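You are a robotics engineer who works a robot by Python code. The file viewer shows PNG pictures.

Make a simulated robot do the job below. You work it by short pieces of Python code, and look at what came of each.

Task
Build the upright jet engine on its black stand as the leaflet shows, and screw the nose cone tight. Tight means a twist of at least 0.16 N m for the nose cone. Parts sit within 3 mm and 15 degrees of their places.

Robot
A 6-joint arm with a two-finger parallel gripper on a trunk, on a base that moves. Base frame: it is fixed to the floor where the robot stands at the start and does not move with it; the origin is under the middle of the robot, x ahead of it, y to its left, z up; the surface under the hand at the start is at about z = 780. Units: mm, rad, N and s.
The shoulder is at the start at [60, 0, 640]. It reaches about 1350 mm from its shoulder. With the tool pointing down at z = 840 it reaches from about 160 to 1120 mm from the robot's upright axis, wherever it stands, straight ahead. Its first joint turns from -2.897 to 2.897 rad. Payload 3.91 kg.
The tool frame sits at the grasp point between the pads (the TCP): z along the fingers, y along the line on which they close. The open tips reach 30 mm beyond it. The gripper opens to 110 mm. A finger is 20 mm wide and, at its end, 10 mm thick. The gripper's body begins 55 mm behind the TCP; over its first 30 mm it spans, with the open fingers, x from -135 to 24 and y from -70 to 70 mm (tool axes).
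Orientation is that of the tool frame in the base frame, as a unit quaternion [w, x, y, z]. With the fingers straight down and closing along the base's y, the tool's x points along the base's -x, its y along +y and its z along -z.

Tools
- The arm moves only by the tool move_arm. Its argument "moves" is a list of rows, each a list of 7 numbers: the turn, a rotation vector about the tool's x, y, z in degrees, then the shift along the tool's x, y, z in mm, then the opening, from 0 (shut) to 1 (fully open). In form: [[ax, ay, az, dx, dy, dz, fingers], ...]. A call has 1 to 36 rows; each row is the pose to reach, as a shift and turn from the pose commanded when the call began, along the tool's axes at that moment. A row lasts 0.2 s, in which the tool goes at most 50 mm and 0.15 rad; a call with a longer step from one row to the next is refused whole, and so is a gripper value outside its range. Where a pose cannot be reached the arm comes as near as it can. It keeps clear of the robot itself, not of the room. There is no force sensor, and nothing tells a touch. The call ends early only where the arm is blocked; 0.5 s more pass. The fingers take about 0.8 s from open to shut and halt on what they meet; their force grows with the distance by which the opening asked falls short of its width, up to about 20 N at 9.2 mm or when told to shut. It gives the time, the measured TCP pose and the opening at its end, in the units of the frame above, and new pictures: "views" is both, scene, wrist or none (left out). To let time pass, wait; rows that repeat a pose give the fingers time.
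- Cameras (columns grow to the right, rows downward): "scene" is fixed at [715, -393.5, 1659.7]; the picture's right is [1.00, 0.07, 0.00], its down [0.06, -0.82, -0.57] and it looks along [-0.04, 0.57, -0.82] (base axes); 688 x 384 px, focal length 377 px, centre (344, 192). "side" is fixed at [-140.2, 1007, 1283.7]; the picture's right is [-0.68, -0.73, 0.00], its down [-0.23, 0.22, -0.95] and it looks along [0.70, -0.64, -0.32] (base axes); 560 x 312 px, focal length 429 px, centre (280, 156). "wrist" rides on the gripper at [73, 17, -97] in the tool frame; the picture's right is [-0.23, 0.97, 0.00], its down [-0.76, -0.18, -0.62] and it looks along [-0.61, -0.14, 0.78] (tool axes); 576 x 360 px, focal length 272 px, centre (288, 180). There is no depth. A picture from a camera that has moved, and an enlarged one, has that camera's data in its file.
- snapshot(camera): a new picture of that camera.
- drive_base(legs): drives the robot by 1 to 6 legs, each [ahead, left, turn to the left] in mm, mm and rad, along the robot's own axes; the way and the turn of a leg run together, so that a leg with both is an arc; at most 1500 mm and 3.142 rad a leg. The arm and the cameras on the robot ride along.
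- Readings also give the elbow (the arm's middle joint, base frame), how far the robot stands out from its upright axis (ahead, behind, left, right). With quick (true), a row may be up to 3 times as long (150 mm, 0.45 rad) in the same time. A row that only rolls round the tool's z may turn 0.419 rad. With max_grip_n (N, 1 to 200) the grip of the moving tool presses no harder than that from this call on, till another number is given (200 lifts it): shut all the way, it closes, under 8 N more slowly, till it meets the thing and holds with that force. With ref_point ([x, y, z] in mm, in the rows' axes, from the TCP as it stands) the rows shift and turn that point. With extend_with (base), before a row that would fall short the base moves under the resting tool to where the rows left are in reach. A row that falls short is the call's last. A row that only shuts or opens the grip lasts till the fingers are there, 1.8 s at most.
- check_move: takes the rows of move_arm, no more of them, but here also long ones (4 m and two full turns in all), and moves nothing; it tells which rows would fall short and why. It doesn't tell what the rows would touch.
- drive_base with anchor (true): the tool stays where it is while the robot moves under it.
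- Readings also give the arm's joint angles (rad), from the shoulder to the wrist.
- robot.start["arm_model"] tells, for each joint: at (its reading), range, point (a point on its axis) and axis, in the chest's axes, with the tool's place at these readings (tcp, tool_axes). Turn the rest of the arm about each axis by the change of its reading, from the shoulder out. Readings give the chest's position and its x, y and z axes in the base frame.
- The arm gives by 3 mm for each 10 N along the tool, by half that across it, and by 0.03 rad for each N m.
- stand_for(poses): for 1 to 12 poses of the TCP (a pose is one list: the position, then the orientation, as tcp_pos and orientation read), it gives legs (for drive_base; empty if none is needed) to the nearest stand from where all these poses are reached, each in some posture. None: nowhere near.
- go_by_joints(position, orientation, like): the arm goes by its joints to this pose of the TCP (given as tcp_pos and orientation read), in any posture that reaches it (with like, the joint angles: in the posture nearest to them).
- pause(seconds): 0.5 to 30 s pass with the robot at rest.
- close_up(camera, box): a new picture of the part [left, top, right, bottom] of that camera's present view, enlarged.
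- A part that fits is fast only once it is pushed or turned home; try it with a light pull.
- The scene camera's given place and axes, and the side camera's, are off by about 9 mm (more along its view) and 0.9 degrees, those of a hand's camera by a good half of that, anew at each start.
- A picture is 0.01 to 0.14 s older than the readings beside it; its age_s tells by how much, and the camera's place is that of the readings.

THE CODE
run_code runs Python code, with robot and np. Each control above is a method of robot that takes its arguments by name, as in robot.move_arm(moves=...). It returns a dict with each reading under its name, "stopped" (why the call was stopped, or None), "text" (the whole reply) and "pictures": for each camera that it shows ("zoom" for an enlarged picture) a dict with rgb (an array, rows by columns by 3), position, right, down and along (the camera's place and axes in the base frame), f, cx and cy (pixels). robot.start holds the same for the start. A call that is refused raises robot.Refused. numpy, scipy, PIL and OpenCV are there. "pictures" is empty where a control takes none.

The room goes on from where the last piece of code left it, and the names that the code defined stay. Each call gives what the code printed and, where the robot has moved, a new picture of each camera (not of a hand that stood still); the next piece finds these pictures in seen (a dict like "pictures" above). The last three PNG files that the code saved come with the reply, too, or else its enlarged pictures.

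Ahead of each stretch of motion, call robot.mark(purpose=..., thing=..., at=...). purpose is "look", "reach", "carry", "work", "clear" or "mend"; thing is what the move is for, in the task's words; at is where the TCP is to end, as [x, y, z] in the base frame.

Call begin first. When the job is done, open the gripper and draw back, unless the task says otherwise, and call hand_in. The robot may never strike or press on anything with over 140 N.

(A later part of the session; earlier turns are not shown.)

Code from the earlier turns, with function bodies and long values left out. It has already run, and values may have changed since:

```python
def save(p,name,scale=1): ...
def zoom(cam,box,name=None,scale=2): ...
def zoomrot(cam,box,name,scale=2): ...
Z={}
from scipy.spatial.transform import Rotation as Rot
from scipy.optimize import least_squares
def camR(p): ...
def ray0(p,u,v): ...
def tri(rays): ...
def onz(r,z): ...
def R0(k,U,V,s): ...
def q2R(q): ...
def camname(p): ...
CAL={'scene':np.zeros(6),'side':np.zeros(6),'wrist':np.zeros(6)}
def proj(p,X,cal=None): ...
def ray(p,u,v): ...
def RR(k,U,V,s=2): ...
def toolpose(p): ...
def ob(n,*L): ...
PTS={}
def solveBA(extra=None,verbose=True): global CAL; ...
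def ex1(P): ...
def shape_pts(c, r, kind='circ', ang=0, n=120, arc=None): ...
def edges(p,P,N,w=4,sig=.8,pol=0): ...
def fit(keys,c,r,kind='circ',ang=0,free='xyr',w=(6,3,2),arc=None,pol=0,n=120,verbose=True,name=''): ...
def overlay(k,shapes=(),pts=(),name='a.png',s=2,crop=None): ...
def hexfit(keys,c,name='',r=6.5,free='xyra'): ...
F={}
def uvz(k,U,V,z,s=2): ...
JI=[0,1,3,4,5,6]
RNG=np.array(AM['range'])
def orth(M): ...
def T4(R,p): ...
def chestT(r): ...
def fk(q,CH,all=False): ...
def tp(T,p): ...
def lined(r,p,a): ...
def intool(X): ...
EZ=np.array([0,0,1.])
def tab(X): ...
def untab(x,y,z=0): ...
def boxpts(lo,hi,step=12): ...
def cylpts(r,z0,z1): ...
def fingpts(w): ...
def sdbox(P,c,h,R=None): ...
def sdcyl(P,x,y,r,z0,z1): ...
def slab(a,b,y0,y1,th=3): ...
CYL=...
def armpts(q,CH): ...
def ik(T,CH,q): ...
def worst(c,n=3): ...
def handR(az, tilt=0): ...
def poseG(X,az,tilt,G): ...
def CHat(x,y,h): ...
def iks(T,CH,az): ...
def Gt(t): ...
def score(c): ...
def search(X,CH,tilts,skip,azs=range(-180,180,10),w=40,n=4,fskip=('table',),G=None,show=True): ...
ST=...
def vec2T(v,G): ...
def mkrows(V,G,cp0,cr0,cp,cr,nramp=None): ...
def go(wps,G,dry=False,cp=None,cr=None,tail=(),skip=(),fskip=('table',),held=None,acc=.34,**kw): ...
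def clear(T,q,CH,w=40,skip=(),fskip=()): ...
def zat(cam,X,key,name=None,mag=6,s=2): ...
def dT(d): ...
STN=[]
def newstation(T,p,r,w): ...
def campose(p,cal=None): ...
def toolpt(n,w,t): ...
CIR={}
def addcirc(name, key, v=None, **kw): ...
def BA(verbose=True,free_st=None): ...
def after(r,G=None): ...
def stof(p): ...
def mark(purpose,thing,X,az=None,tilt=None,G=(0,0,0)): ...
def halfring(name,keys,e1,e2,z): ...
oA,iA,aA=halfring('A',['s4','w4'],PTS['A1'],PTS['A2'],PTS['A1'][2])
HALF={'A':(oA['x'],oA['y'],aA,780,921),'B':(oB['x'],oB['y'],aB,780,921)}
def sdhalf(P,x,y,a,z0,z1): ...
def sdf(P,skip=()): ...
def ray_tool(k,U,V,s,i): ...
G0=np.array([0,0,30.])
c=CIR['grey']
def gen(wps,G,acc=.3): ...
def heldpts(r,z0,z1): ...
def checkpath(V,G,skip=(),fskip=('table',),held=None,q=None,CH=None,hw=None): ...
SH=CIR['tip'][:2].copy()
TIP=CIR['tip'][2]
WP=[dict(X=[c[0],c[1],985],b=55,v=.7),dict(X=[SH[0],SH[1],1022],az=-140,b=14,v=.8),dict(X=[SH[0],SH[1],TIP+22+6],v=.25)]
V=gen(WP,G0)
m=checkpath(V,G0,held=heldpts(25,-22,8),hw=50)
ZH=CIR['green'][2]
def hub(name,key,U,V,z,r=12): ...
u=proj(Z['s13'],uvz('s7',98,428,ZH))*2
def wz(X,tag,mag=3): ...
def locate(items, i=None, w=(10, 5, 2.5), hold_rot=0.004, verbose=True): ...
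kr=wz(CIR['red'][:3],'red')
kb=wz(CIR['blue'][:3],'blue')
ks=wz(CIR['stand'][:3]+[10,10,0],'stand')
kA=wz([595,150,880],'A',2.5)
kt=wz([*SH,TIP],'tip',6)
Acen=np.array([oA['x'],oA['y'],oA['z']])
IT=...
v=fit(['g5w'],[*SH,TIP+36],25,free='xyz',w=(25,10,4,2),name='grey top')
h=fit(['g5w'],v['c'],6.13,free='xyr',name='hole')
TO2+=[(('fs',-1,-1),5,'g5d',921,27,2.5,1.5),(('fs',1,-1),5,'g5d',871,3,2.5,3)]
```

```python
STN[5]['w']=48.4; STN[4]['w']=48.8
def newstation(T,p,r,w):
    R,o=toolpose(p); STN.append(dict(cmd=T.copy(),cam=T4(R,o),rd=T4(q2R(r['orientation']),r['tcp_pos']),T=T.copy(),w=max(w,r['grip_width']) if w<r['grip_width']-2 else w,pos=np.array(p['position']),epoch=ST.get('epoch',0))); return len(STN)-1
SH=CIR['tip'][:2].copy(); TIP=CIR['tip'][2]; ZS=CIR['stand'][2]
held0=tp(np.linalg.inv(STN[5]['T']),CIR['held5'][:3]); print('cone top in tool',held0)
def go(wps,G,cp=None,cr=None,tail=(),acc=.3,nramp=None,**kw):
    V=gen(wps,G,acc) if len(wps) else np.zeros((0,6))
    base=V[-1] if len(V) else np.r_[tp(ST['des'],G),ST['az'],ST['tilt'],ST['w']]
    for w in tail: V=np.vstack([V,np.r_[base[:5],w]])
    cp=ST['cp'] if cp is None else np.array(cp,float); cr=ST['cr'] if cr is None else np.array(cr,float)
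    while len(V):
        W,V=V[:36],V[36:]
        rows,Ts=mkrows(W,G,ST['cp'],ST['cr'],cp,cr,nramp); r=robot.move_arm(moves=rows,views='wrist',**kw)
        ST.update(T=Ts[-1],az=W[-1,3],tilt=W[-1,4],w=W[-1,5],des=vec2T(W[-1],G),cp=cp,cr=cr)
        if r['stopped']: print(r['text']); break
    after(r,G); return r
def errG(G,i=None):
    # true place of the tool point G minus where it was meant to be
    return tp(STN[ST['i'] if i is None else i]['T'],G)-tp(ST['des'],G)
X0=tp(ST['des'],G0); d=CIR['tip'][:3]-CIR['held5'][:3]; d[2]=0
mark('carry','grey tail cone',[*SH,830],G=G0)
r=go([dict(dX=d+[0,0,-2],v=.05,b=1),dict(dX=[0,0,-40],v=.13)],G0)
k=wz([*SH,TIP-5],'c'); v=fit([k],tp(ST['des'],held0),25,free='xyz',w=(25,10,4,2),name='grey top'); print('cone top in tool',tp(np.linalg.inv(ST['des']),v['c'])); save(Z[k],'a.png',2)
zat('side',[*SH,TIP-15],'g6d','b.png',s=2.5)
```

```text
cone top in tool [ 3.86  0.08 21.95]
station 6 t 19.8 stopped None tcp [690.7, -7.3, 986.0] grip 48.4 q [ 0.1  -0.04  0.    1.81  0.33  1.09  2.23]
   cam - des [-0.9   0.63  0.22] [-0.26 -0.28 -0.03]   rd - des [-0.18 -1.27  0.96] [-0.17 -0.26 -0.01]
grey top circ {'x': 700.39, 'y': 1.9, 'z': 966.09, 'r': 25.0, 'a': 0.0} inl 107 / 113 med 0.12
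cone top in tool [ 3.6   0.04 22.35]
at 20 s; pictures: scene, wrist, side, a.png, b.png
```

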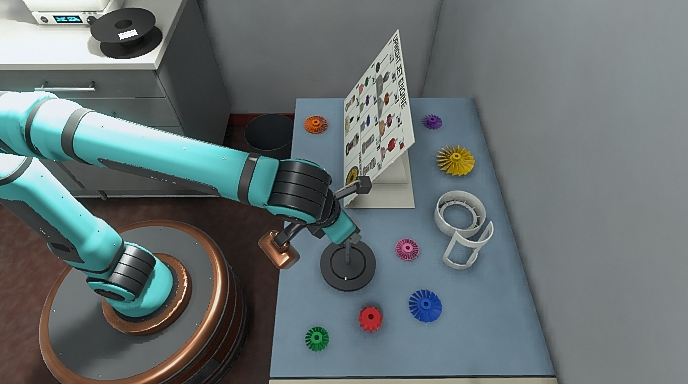

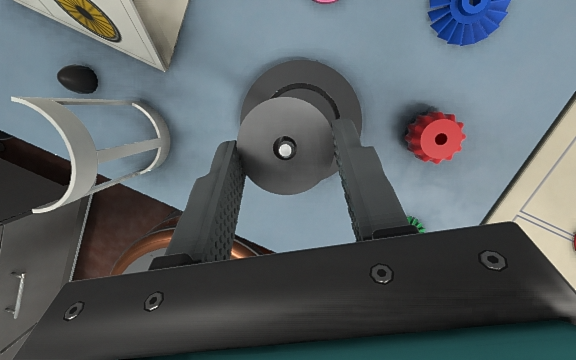

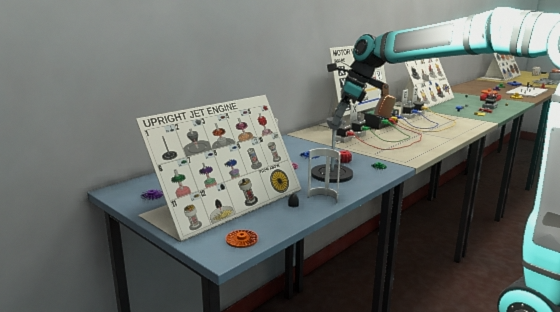

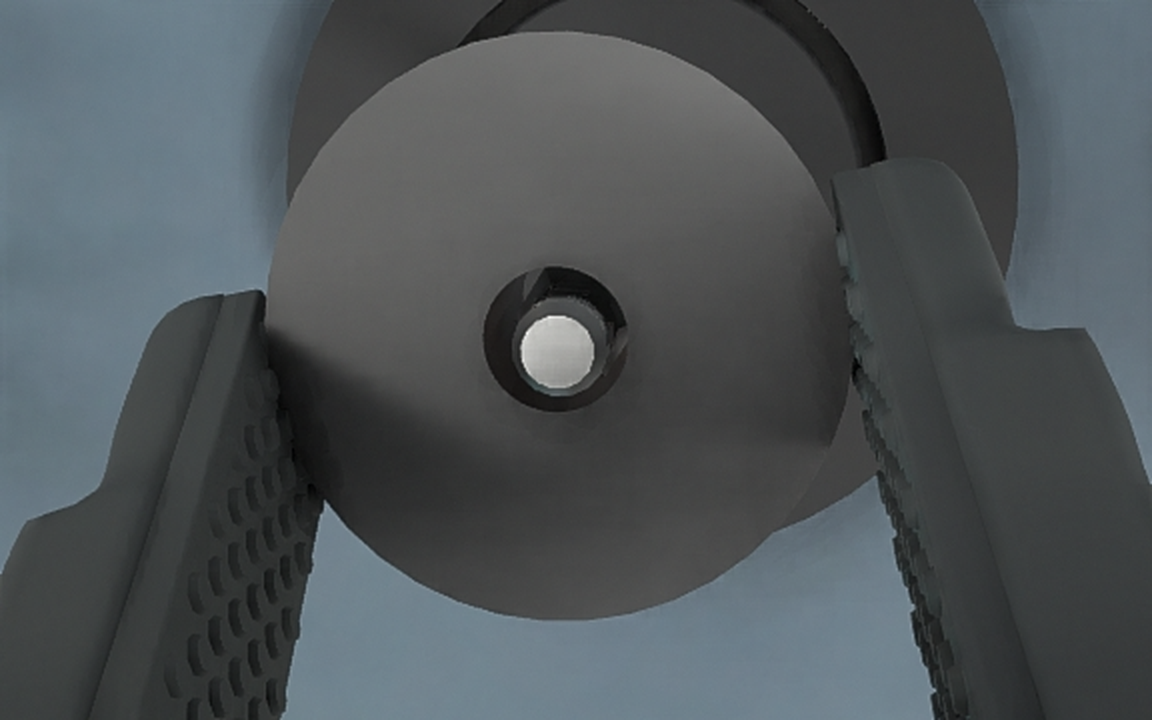

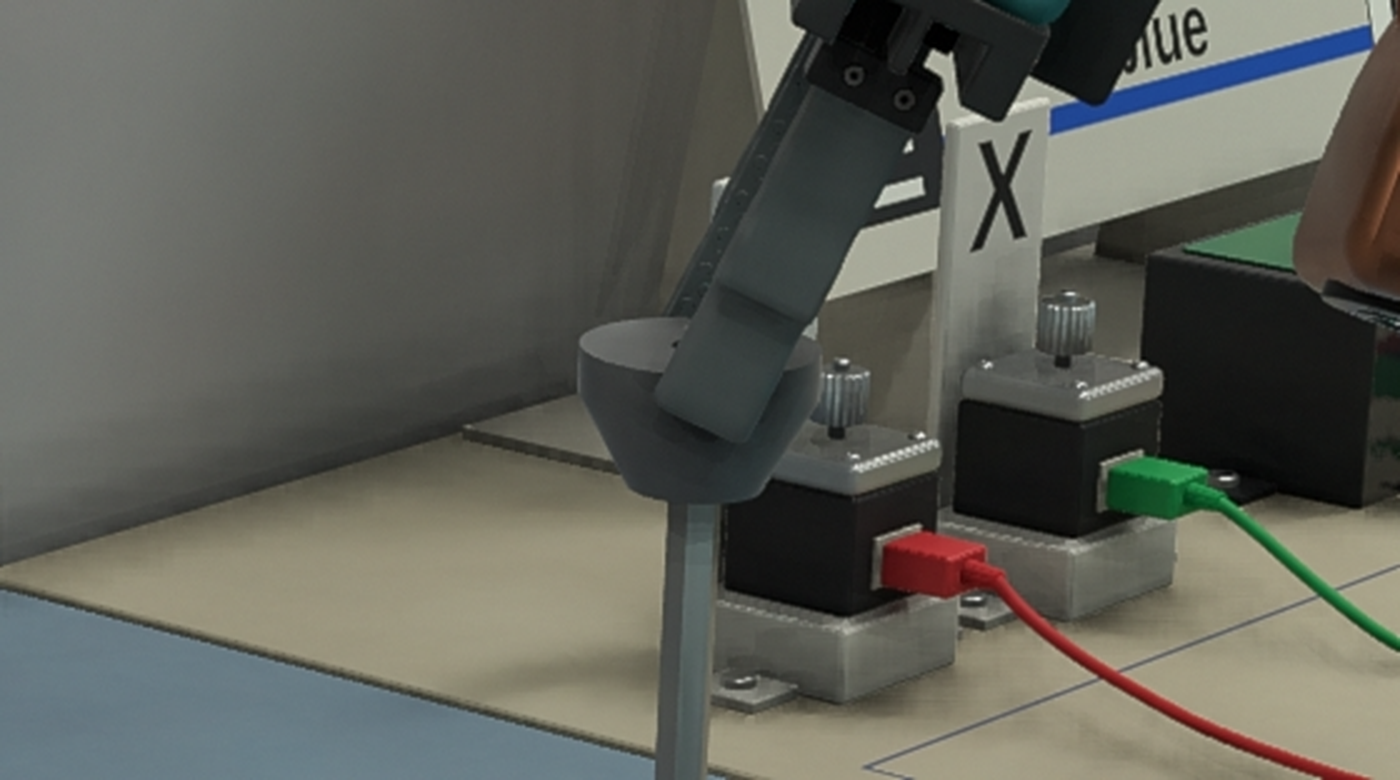

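```python
X=tp(ST['des'],G0); X[2]=827
r=go([dict(X=X,v=.45)],G0)
zat('side',[*SH,TIP+0],'g7d','b.png',s=2.5,mag=5); zat('side',[*SH,820],'g7e','c.png',s=2.5)
Z['g7w']=zoom('wrist',[100,100,420,300],'a.png'); Z['g7w']['st']=ST['i']
```

```text
station 7 t 21.8 stopped None tcp [690.4, -6.8, 854.1] grip 48.4 q [0.11 0.01 0.   2.   0.39 0.87 2.12]
   cam - des [-0.12 -1.4   0.39] [-0.04 -0.37 -0.04]   rd - des [-0.48 -0.77 -0.31] [-0.17 -0.26 -0.01]
at 22 s; pictures: scene, wrist, side, b.png, c.png, a.png
```

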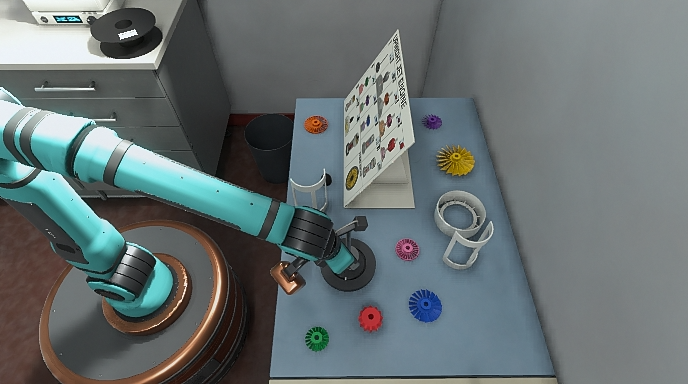

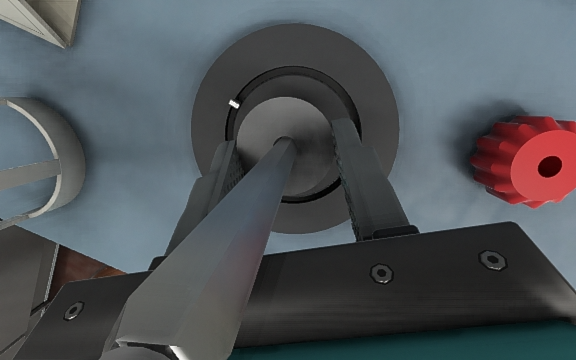

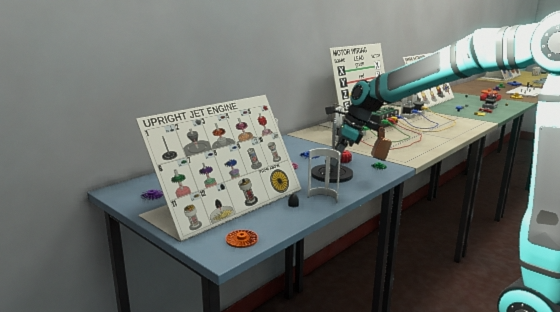

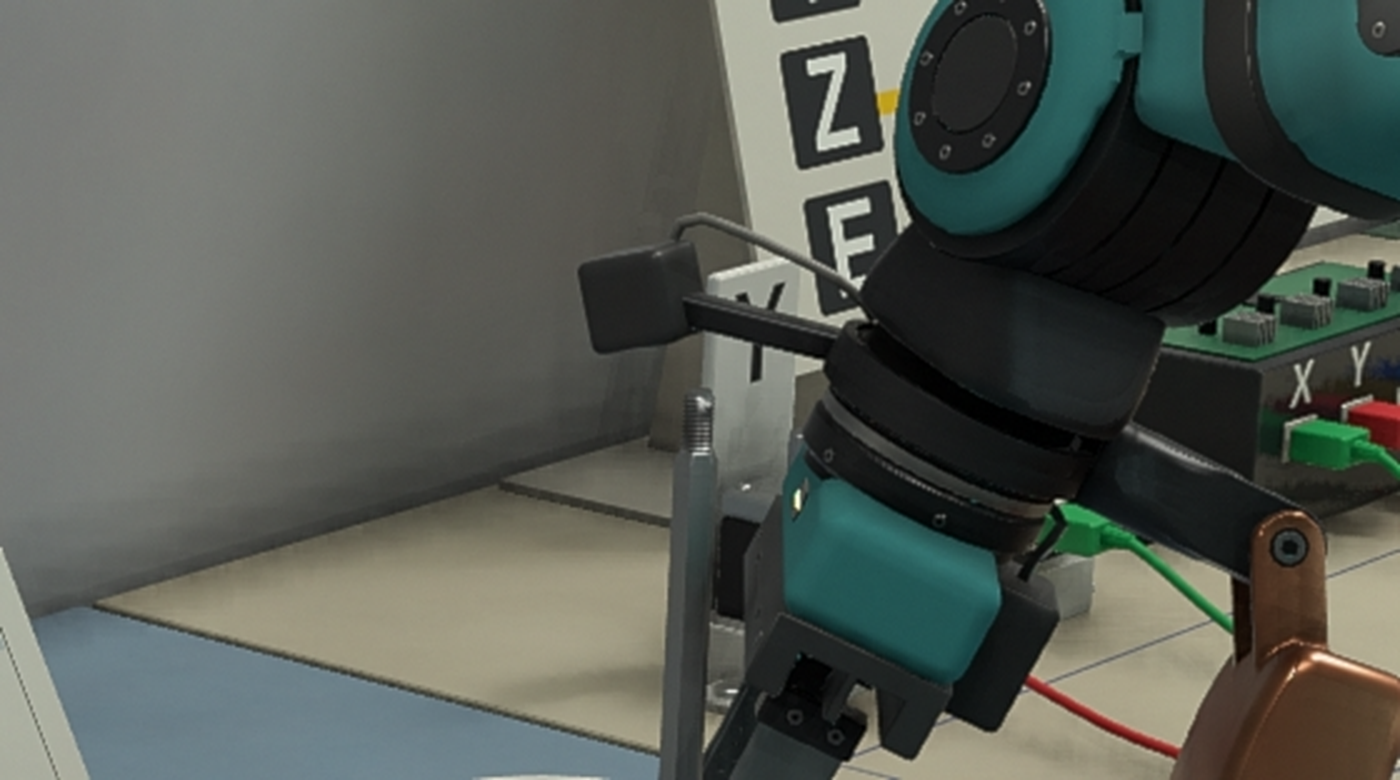

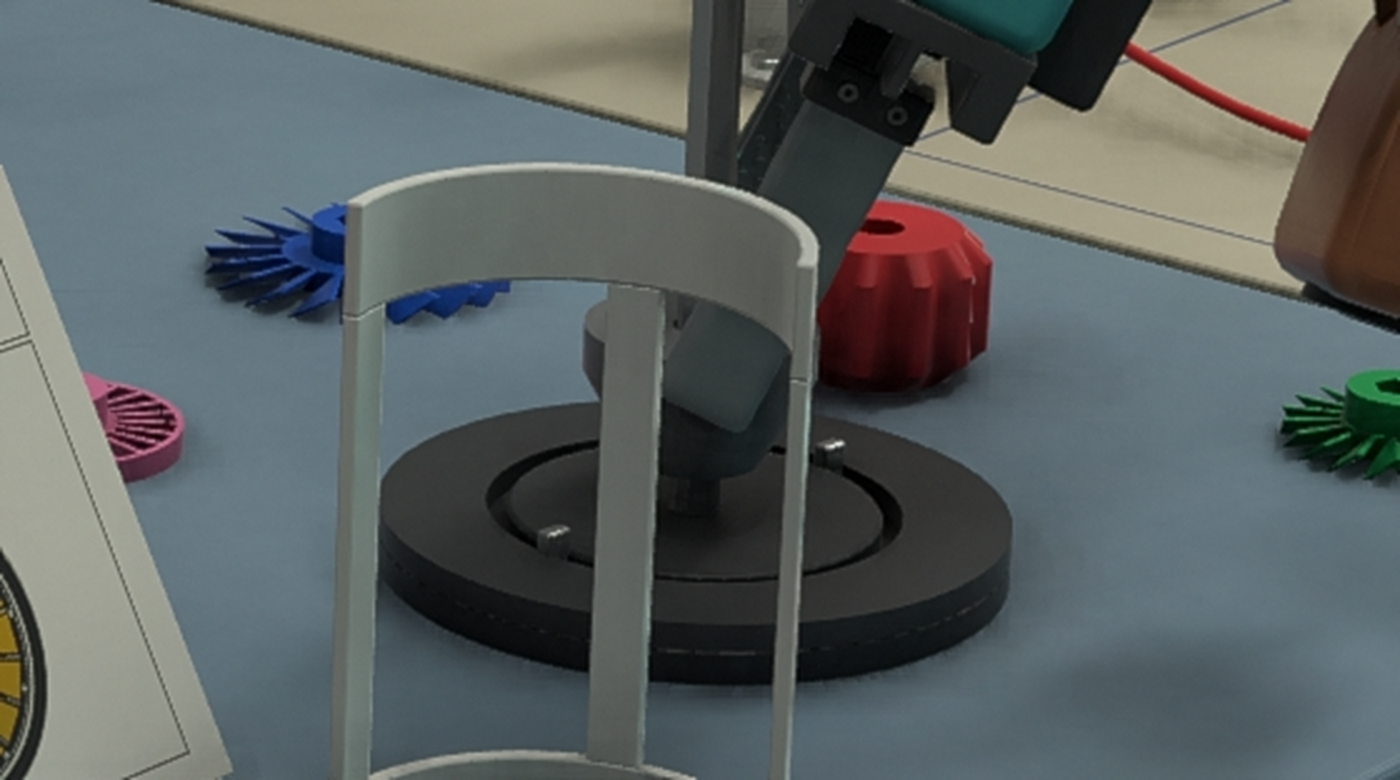

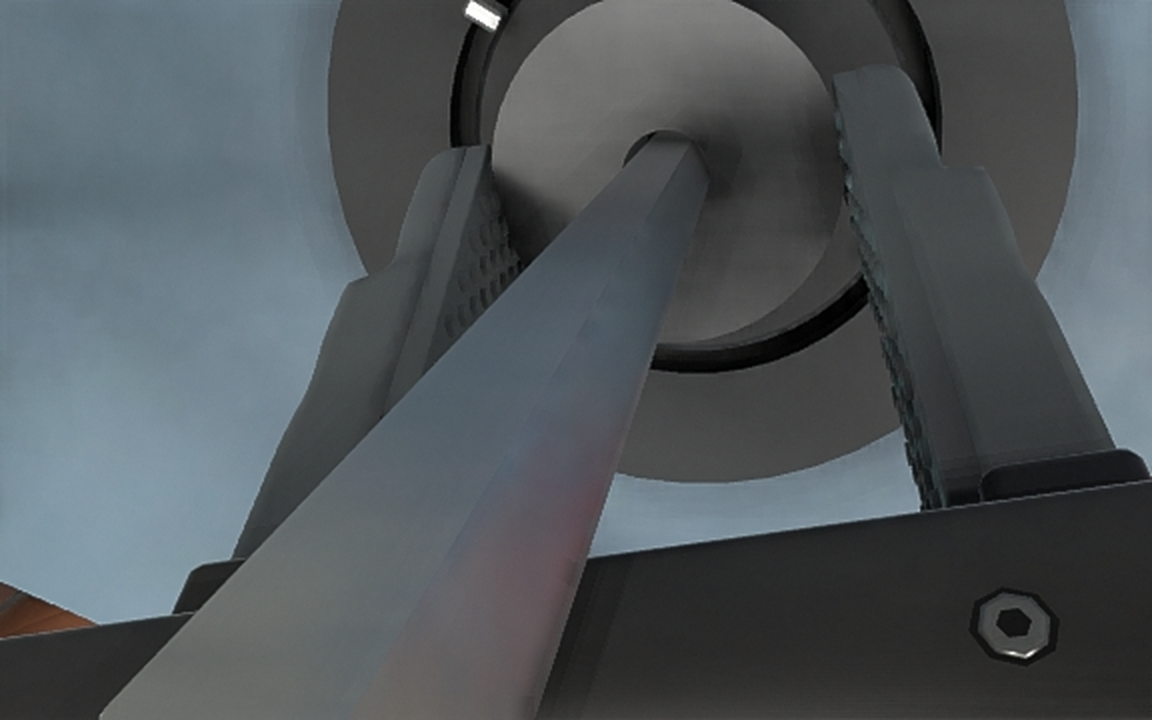

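```python
ks=wz(CIR['stand'][:3],'stand',1.6); kr=wz(CIR['red'][:3],'red')
locate([(ks,CIR['stand'][:3],CIR['stand'][3],(-70,130),1),(ks,CIR['gro'][:3],CIR['gro'][3],(-20,70),1),(kr,CIR['red'][:3],CIR['red'][3],None,1)],w=(14,6,2.5))
print('G err',errG(G0), 'G true',tp(STN[ST['i']]['T'],G0))
L=[[(641,143),(100,716)],[(689,141),(445,560)],[(710,177),(535,716)]]
def hexres(x):
    out=[]
    for j,l in enumerate(L):
        a=np.radians(x[0]+30+60*(1-j)); p=np.r_[SH+x[1:3]+5.77*np.array([np.cos(a),np.sin(a)]),0]
        for u,v in l:
            o,d=RR('g7w',u,v); n=np.cross(d,EZ); n/=np.linalg.norm(n); out.append((p-o)@n)
    return np.r_[out,x[1:3]*.2]
for a0 in (-33,27): s=least_squares(hexres,[a0,0,0]); print(s.x,s.fun)
print('keys',np.degrees(np.arctan2(*(PTS['key2']-PTS['key1'])[[1,0]])))
```

```text
located 7 true-des [-0.88 -1.6  -0.57] [-0.11 -0.36 -0.05] true-cmd [-0.08 -1.2   0.28]
  inliers [('stand_7', 59), ('stand_7', 72), ('red_7', 50)]
G err [-0.7  -1.66 -0.52] G true [699.53   0.15 826.48]
[-33.91   0.24   0.16] [-0.29  0.3  -0.17  0.17 -0.06  0.05  0.05  0.03]
[-33.91   0.24   0.16] [-0.29  0.3  -0.17  0.17 -0.06  0.05  0.05  0.03]
keys 86.9694120530367
at 22 s; pictures: 095_zoom.png, 096_zoom.png
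```

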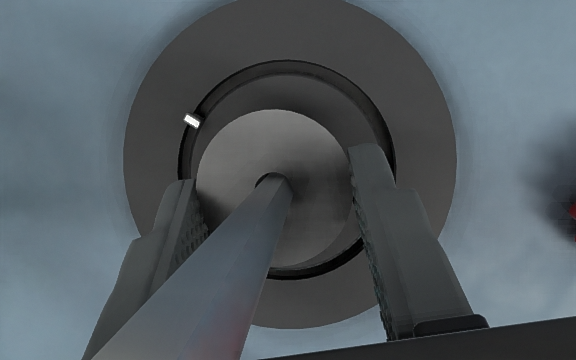

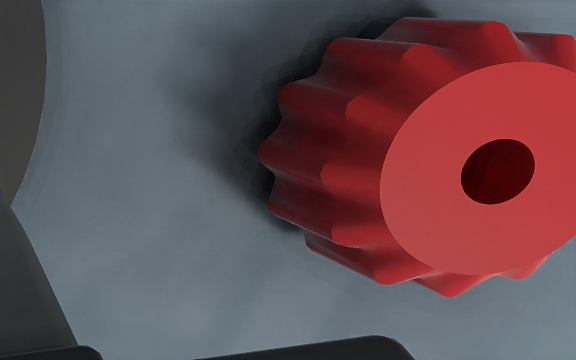

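```python
HEX=26.7
X=tp(ST['des'],G0)+[0,0,-10]
r=go([dict(X=X,v=.15)],G0)
mark('clear','grey tail cone',X,G=G0)
r=go([],G0,tail=[62])
CYL['g1']=(SH[0],SH[1],25,793,823.3)
F['orangeh']=hexfit(['h1o','g2o'],CIR['orange'][:3],'orange',r=5.25)
GH=np.array([-4.5,0,30.]); c=CIR['orange']; X=tp(ST['des'],GH)
def dirv(a): return np.array([np.cos(np.radians(a)),np.sin(np.radians(a)),0])
WP=[dict(X=X+dirv(-140)*12+[0,0,60],b=40,v=.7),dict(X=[655,-10,965],b=45),dict(X=[575,330,965],az=-124,tilt=25,w=45,b=80),dict(X=[c[0],c[1],860],az=-120,w=38,b=40),dict(X=[c[0],c[1],797],v=.5)]
V=gen(WP,GH); m=checkpath(V,GH); print(V.round(0))
zat('side',[*SH,820],'g8e','a.png',s=2.5)
```

```text
station 8 t 22.6 stopped None tcp [691.0, -7.3, 844.6] grip 48.4 q [0.11 0.01 0.   2.01 0.4  0.85 2.11]
   cam - des [-0.51 -1.78  1.15] [-0.12 -0.27 -0.02]   rd - des [ 0.12 -1.27  0.19] [-0.17 -0.26 -0.01]
station 9 t 23.2 stopped None tcp [690.2, -6.0, 844.7] grip 62.3 q [0.11 0.01 0.   2.01 0.41 0.85 2.11]
   cam - des [-0.4  -0.27 -1.56] [ 0.29 -0.23  0.03]   rd - des [-0.68  0.03  0.29] [ 0.42 -0.16 -0.01]
orange hex 240 {'x': 568.29, 'y': 470.85, 'z': 793.27, 'r': 5.28, 'a': 51.35}
20 rows; least clearance [('fing-orange', 1, 19), ('fing-g1', 6, 0), ('hand-shaft', 7, 0), ('fing-shaft', 10, 4), ('self', 29, 5), ('fing-stand', 31, 0)] end q [-0.7   0.08  0.    1.97  0.23  0.68  2.65]
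[[ 695.   -2.  827. -140.   24.   62.]
 [ 691.   -5.  852. -140.   24.   62.]
 [ 682.   -8.  888. -140.   24.   62.]
 [ 669.   -9.  928. -140.   24.   62.]
 [ 652.   10.  960. -139.   24.   61.]
 [ 641.   51.  965. -137.   24.   59.]
 [ 631.   93.  965. -135.   24.   57.]
 [ 621.  135.  965. -133.   24.   55.]
 [ 611.  177.  965. -131.   25.   53.]
 [ 601.  219.  965. -129.   25.   51.]
 [ 591.  261.  965. -127.   25.   48.]
 [ 583.  303.  960. -125.   25.   46.]
 [ 576.  344.  946. -124.   25.   44.]
 [ 573.  382.  926. -123.   25.   42.]
 [ 571.  417.  901. -122.   25.   41.]
 [ 569.  450.  874. -121.   25.   39.]
 [ 568.  467.  845. -120.   25.   38.]
 [ 568.  471.  819. -120.   25.   38.]
 [ 568.  471.  803. -120.   25.   38.]
 [ 568.  471.  797. -120.   25.   38.]]
at 23 s; pictures: scene, wrist, side, a.png
```

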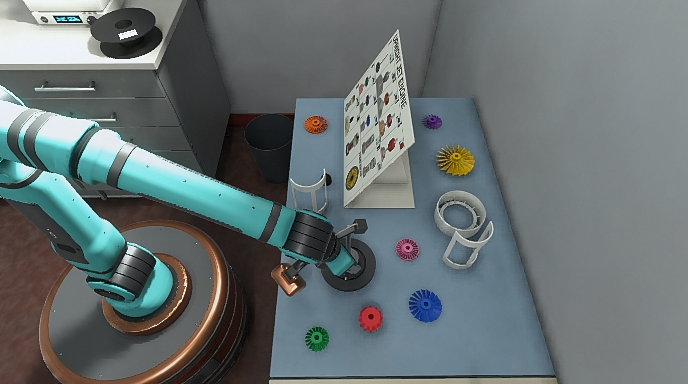

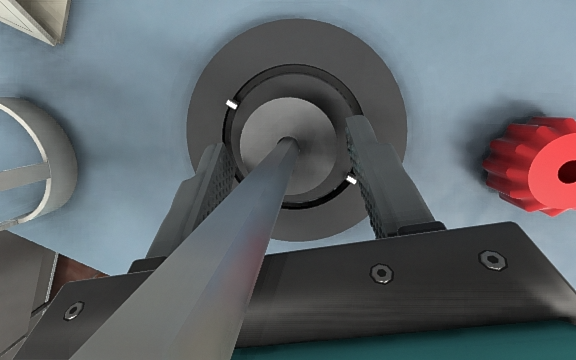

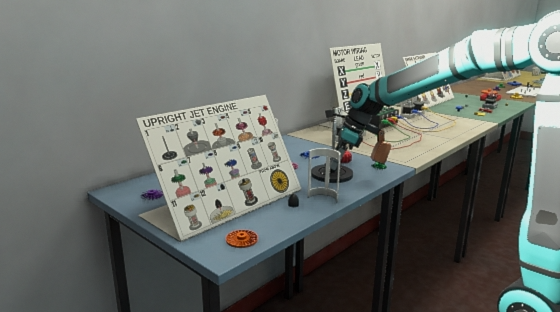

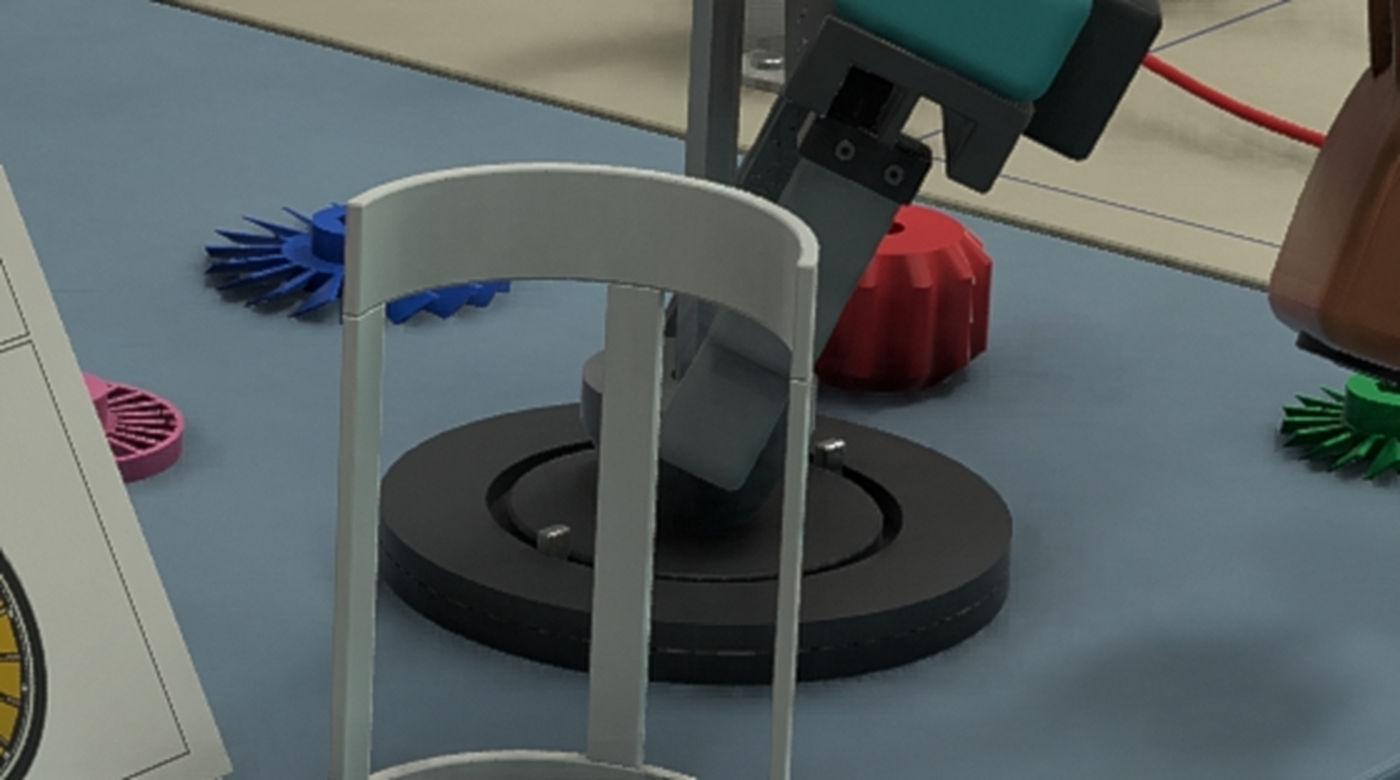

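```python
mark('reach','orange turbine disc',[c[0],c[1],788.3],az=-120,tilt=25,G=GH)
WP[-1]['X']=[c[0],c[1],795]
r=go(WP,GH)
def inhand(name,c0,key=None,w=(25,10,4,2),r=12.03,hexa=True,tag='h',rim=None):
    # hub top and hexagon in the wrist picture, in the frame of the present station's assumed pose
    k=wz(c0,tag,5); v=fit([k],c0,r,free='xyz',w=w,name=name); h=None
    if hexa: h=hexfit([k],v['c'],name,r=5.27,free='xya')
    overlay(k,[v]+([h] if h else []),name='a.png'); return v,h
v,h=inhand('orange',c[:3]); print('hub seen at - known',v['c']-c[:3])
zat('side',c[:3]+[0,0,20],'o1d','b.png',s=2.5)
zat('scene',[*SH,830],'o1s'); F['g1']=fit(['o1s'],[*SH,823.3],25,free='z',name='grey seated'); overlay('o1s',[F['g1']],name='c.png')
```

```text
station 10 t 28.1 stopped None tcp [563.3, 463.8, 823.9] grip 38.5 q [-0.7   0.08  0.    1.98  0.23  0.68  2.65]
   cam - des [-0.3  -0.62 -0.57] [-0.1  -0.09  0.03]   rd - des [-0.69  0.4  -0.19] [-0.16 -0.05  0.09]
orange circ {'x': 568.85, 'y': 470.41, 'z': 793.42, 'r': 12.03, 'a': 0.0} inl 117 / 120 med 0.14
orange hex 106 {'x': 568.84, 'y': 470.41, 'z': 793.42, 'r': 5.27, 'a': 51.36}
hub seen at - known [ 0.56 -0.43  0.15]
grey seated circ {'x': 699.88, 'y': -0.44, 'z': 824.28, 'r': 25.0, 'a': 0.0} inl 112 / 112 med 0.12
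at 28 s; pictures: scene, wrist, side, a.png, b.png, c.png
```

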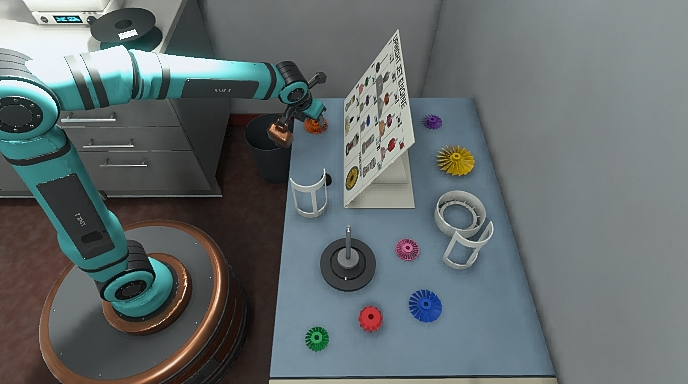

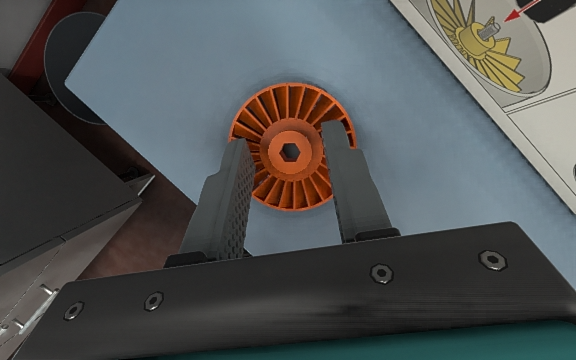

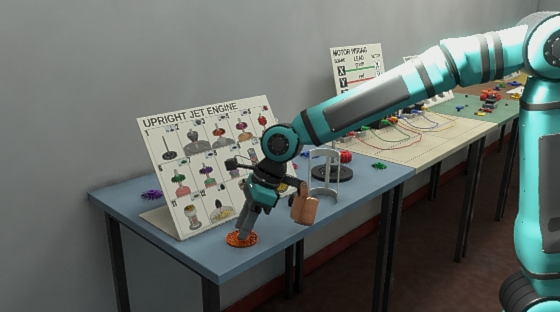

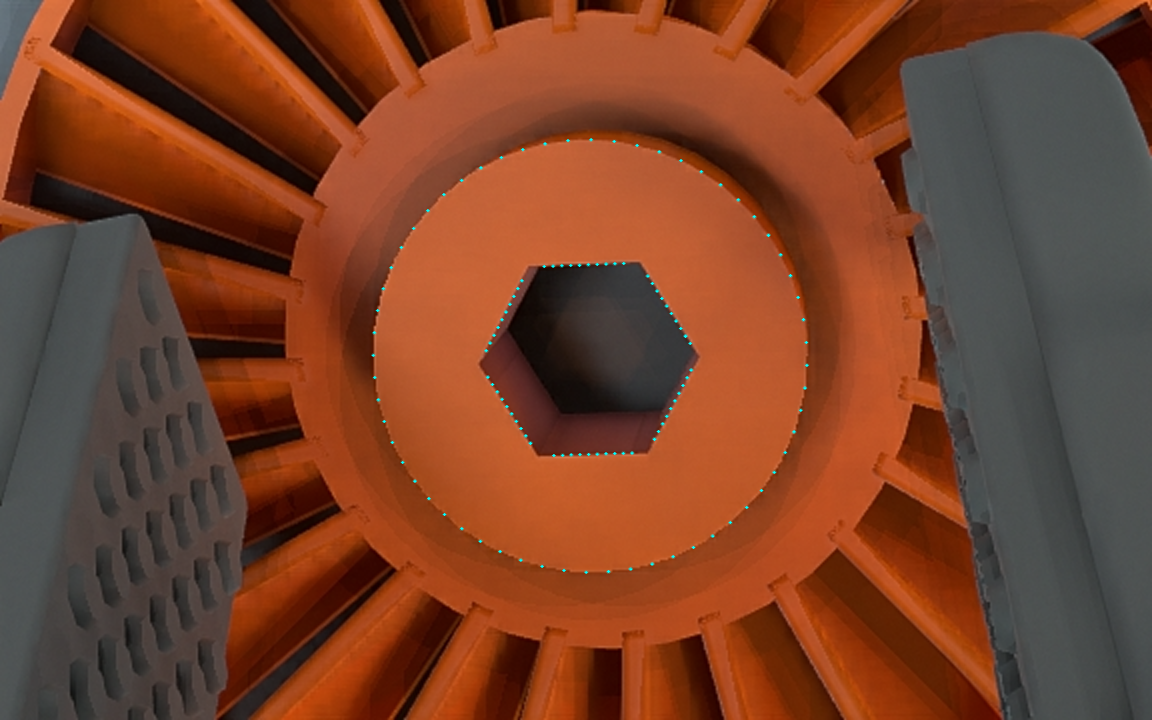

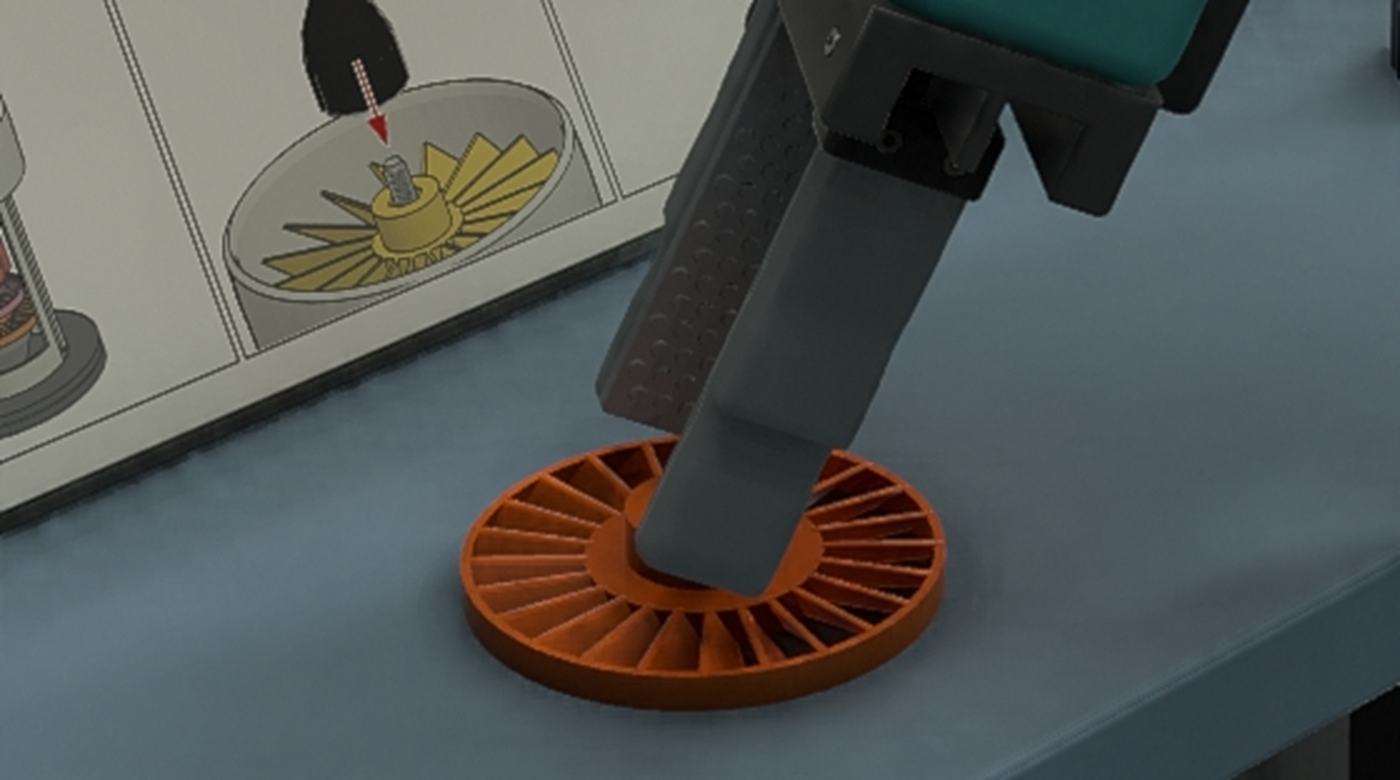

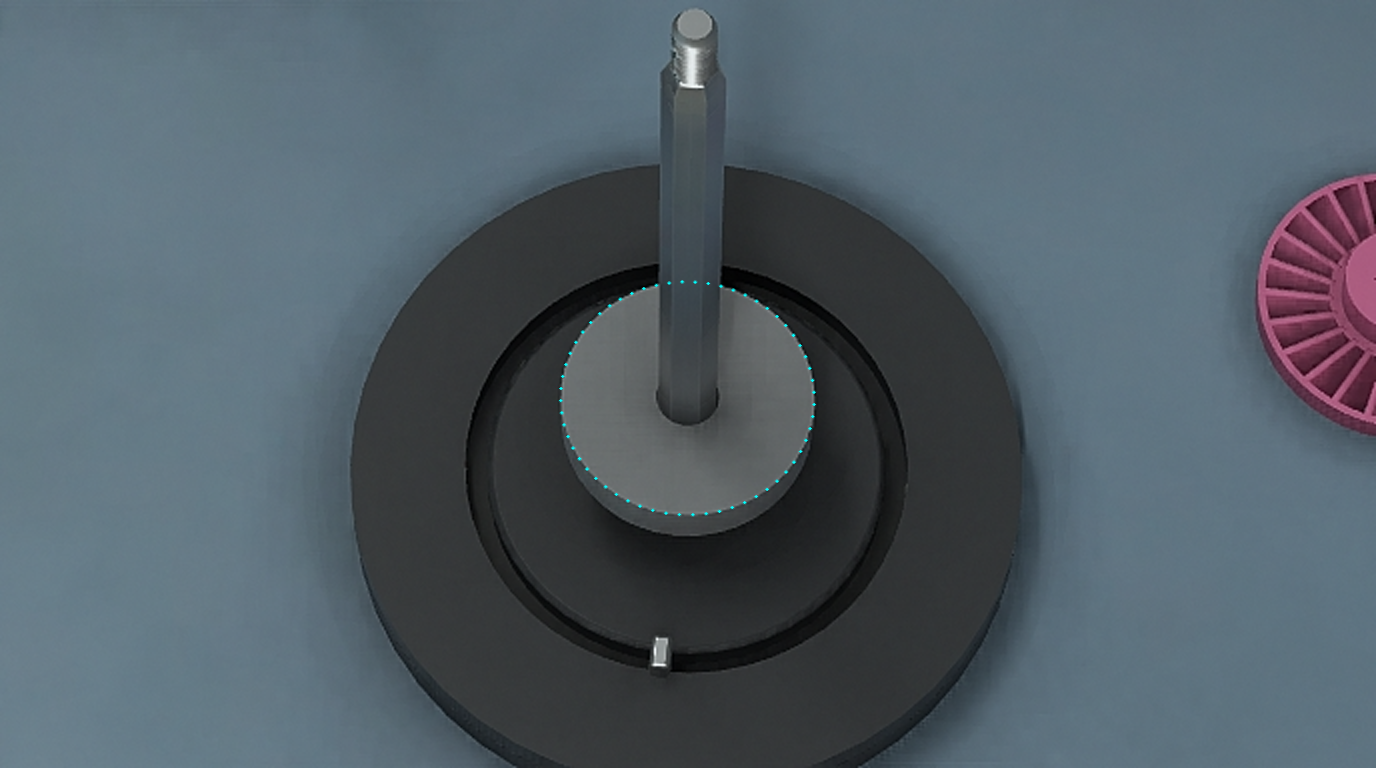

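```python
X=v['c']+[0,0,-5.1]
r=go([dict(X=X,w=32,v=.15)],GH)
r=go([],GH,tail=[0],max_grip_n=7.5)
v,h=inhand('orange',X+[0,0,5.1]); held=tp(np.linalg.inv(ST['des']),v['c']); print('hub in tool',held,'hex rel az',h['a']-ST['az'])
```

```text
station 11 t 28.9 stopped None tcp [564.8, 461.6, 817.7] grip 32.6 q [-0.7   0.08  0.    1.98  0.23  0.67  2.64]
   cam - des [-0.03 -0.03 -0.45] [-0.13 -0.01 -0.02]   rd - des [ 0.25 -1.36  0.29] [-0.2   0.08 -0.05]
station 12 t 30.6 stopped None tcp [564.3, 462.3, 817.4] grip 21.8 q [-0.7   0.08  0.    1.99  0.23  0.67  2.64]
   cam - des [-1.06 -0.44 -0.71] [-0.1  -0.12  0.15]   rd - des [-0.25 -0.66 -0.01] [-0.08 -0.13 -0.02]
orange circ {'x': 569.02, 'y': 470.75, 'z': 793.54, 'r': 12.03, 'a': 0.0} inl 86 / 103 med 0.24
orange hex 75 {'x': 569.0, 'y': 470.76, 'z': 793.54, 'r': 5.27, 'a': 52.35}
hub in tool [-1.96 -0.02 25.43] hex rel az 172.3465294792158
at 31 s; pictures: scene, wrist, side, a.png
```

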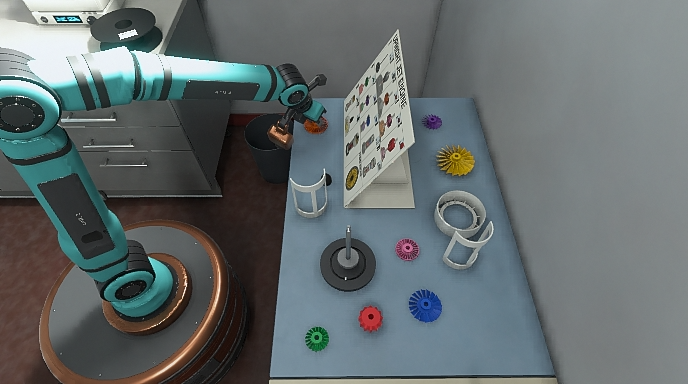

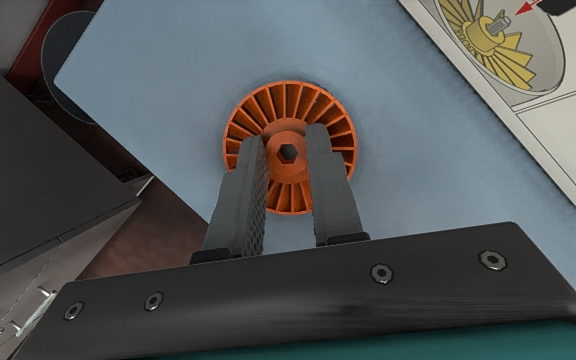

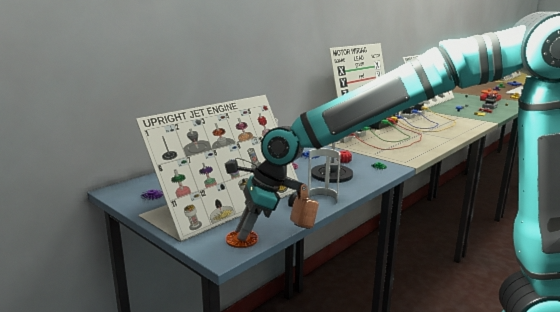

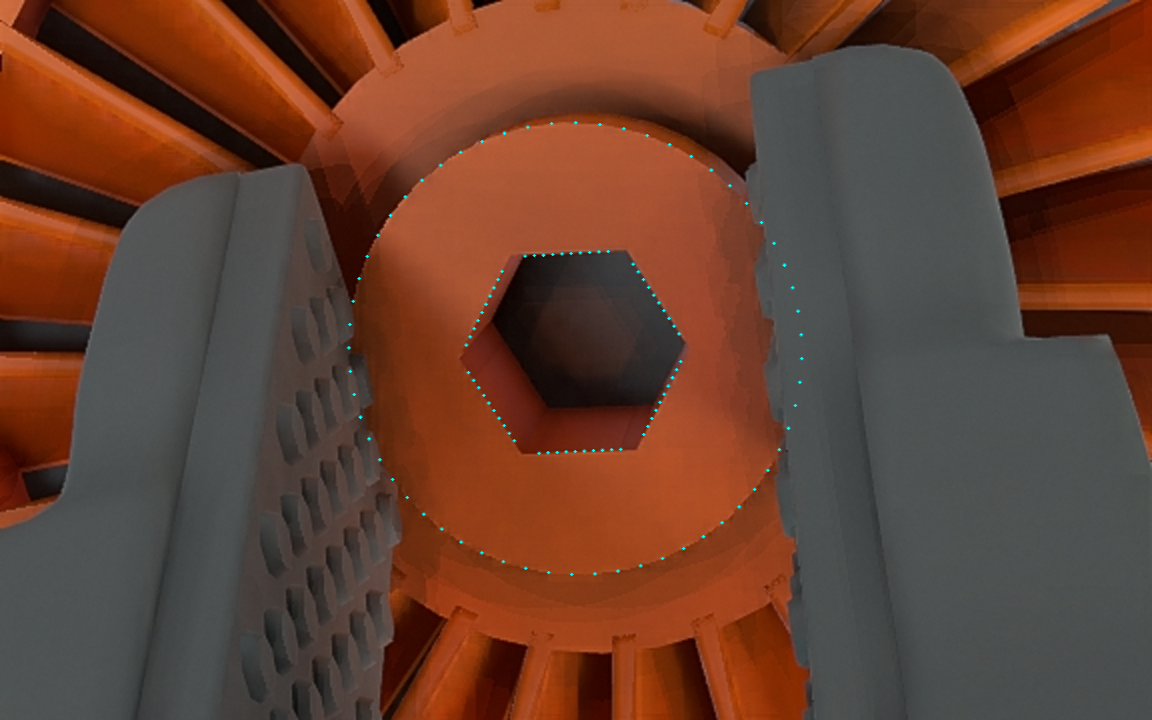

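```python
CYL.pop('orange'); CPS=np.array([-.2,1.9,-.6])
def azfor(ha,want):
    # hand azimuth near `want` at which the held hexagon matches the shaft
    d=(HEX-ha+ST['az']-want+30)%60-30; return want+d
def Gfrom(c):  # tool point on the held part's axis, level with point c
    return tp(np.linalg.inv(ST['des']),c)
GP=Gfrom(v['c']); az=azfor(h['a'],-135); X=tp(ST['des'],GP); print(az)
WP=[dict(X=X+[0,0,110],b=70,v=.7),dict(X=[625,240,1000],az=(az+ST['az'])/2,b=80),dict(X=[*SH,TIP+14+28],az=az,b=14,v=.8),dict(X=[*SH,TIP+14+5],v=.25)]
V=gen(WP,GP); m=checkpath(V,GP,held=heldpts(37,-14,-8),hw=24)
if m>4:
    mark('carry','orange turbine disc',[*SH,TIP+19],az=az,G=GP); r=go(WP,GP,cp=CPS,nramp=10,max_grip_n=11)
def standlocate(extra=()):
    its=[]
    for n,arc in [('red',None),('blue',None),('pink',None),('green',None)]:
        if n in CYL:
            u=proj(ST['p'],CIR[n][:3])
            if 15<u[0]<560 and 10<u[1]<215: its.append((wz(CIR[n][:3],n),CIR[n][:3],CIR[n][3],arc,1))
    a=ST['az']+180; ks=wz(CIR['stand'][:3]+dirv(a)*20,'stand'); its.append((ks,CIR['stand'][:3],CIR['stand'][3],(a-60,a+40),1))
    if 'A' in HALF:
        u=proj(ST['p'],Acen+dirv(aA)*42)
        if 15<u[0]<560 and 10<u[1]<230: its.append((wz(Acen+dirv(aA)*30,'A',2.5),Acen,44,(aA-75,aA+75),.5))
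    return locate(its+list(extra),w=(8,4,2))
oA,iA,aA=halfring('A',['s4','w4',kA],PTS['A1'],PTS['A2'],PTS['A1'][2]); Acen=np.array([iA['x'],iA['y'],iA['z']])
standlocate()
v,h=inhand('orange',tp(STN[ST['i']]['T'],GP)); k='h_%d'%ST['i']; t=fit([k],[*SH,TIP],2.95,free='xy',w=(12,5,2),name='tip')
overlay(k,[v,h,{**h,'z':h['z']-14},t],name='a.png'); print('hub - shaft',v['c'][:2]-SH,'hub - seen tip',v['c']-t['c'],'hex err',(h['a']-HEX+30)%60-30)
zat('side',[*SH,TIP+10],'tmpd'); overlay('tmpd',[v,{**v,'z':v['z']-14,'r':36.7}],name='b.png',s=2.5)
```

```text
-145.6465294792158
18 rows; least clearance [('held-shaft', 5, 17), ('fing-shaft', 14, 17), ('self', 26, 14), ('hand-table', 38, 0), ('held-leaflet', 48, 0), ('held-A', 62, 8)] end q [ 0.1  -0.05  0.    1.77  0.31  1.1   2.35]
station 13 t 35.1 stopped None tcp [693.3, -4.0, 1014.5] grip 20.3 q [ 0.1  -0.06  0.    1.77  0.31  1.1   2.35]
   cam - des [-0.65  1.24  1.77] [ 0.22 -0.3  -0.04]   rd - des [ 0.81  1.52 -0.11] [ 0.23 -0.32 -0.01]
A outer circ {'x': 588.56, 'y': 170.96, 'z': 920.09, 'r': 43.95, 'a': 0.0} inl 360 / 360 med 0.11
A inner circ {'x': 588.45, 'y': 171.24, 'z': 920.09, 'r': 41.05, 'a': 0.0} inl 360 / 360 med 0.18
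mid [589.71 168.82 920.06] az -65.77756312036455
located 13 true-des [-3.17  1.51 -2.41] [-0.26 -1.09 -0.03] true-cmd [-2.97 -0.39 -1.81]
  inliers [('red_13', 63), ('stand_13', 34), ('A_13', 26)]
orange circ {'x': 697.05, 'y': 2.32, 'z': 988.49, 'r': 12.03, 'a': 0.0} inl 23 / 52 med 0.8
orange hex 5 {'x': 697.19, 'y': 2.28, 'z': 988.49, 'r': 5.27, 'a': 42.19}
tip circ {'x': 698.46, 'y': 1.43, 'z': 971.73, 'r': 2.95, 'a': 0.0} inl 32 / 91 med 0.89
hub - shaft [-2.83  2.76] hub - seen tip [-1.41  0.89 16.76] hex err 15.485671051152195
at 35 s; pictures: scene, wrist, side, a.png, b.png
```

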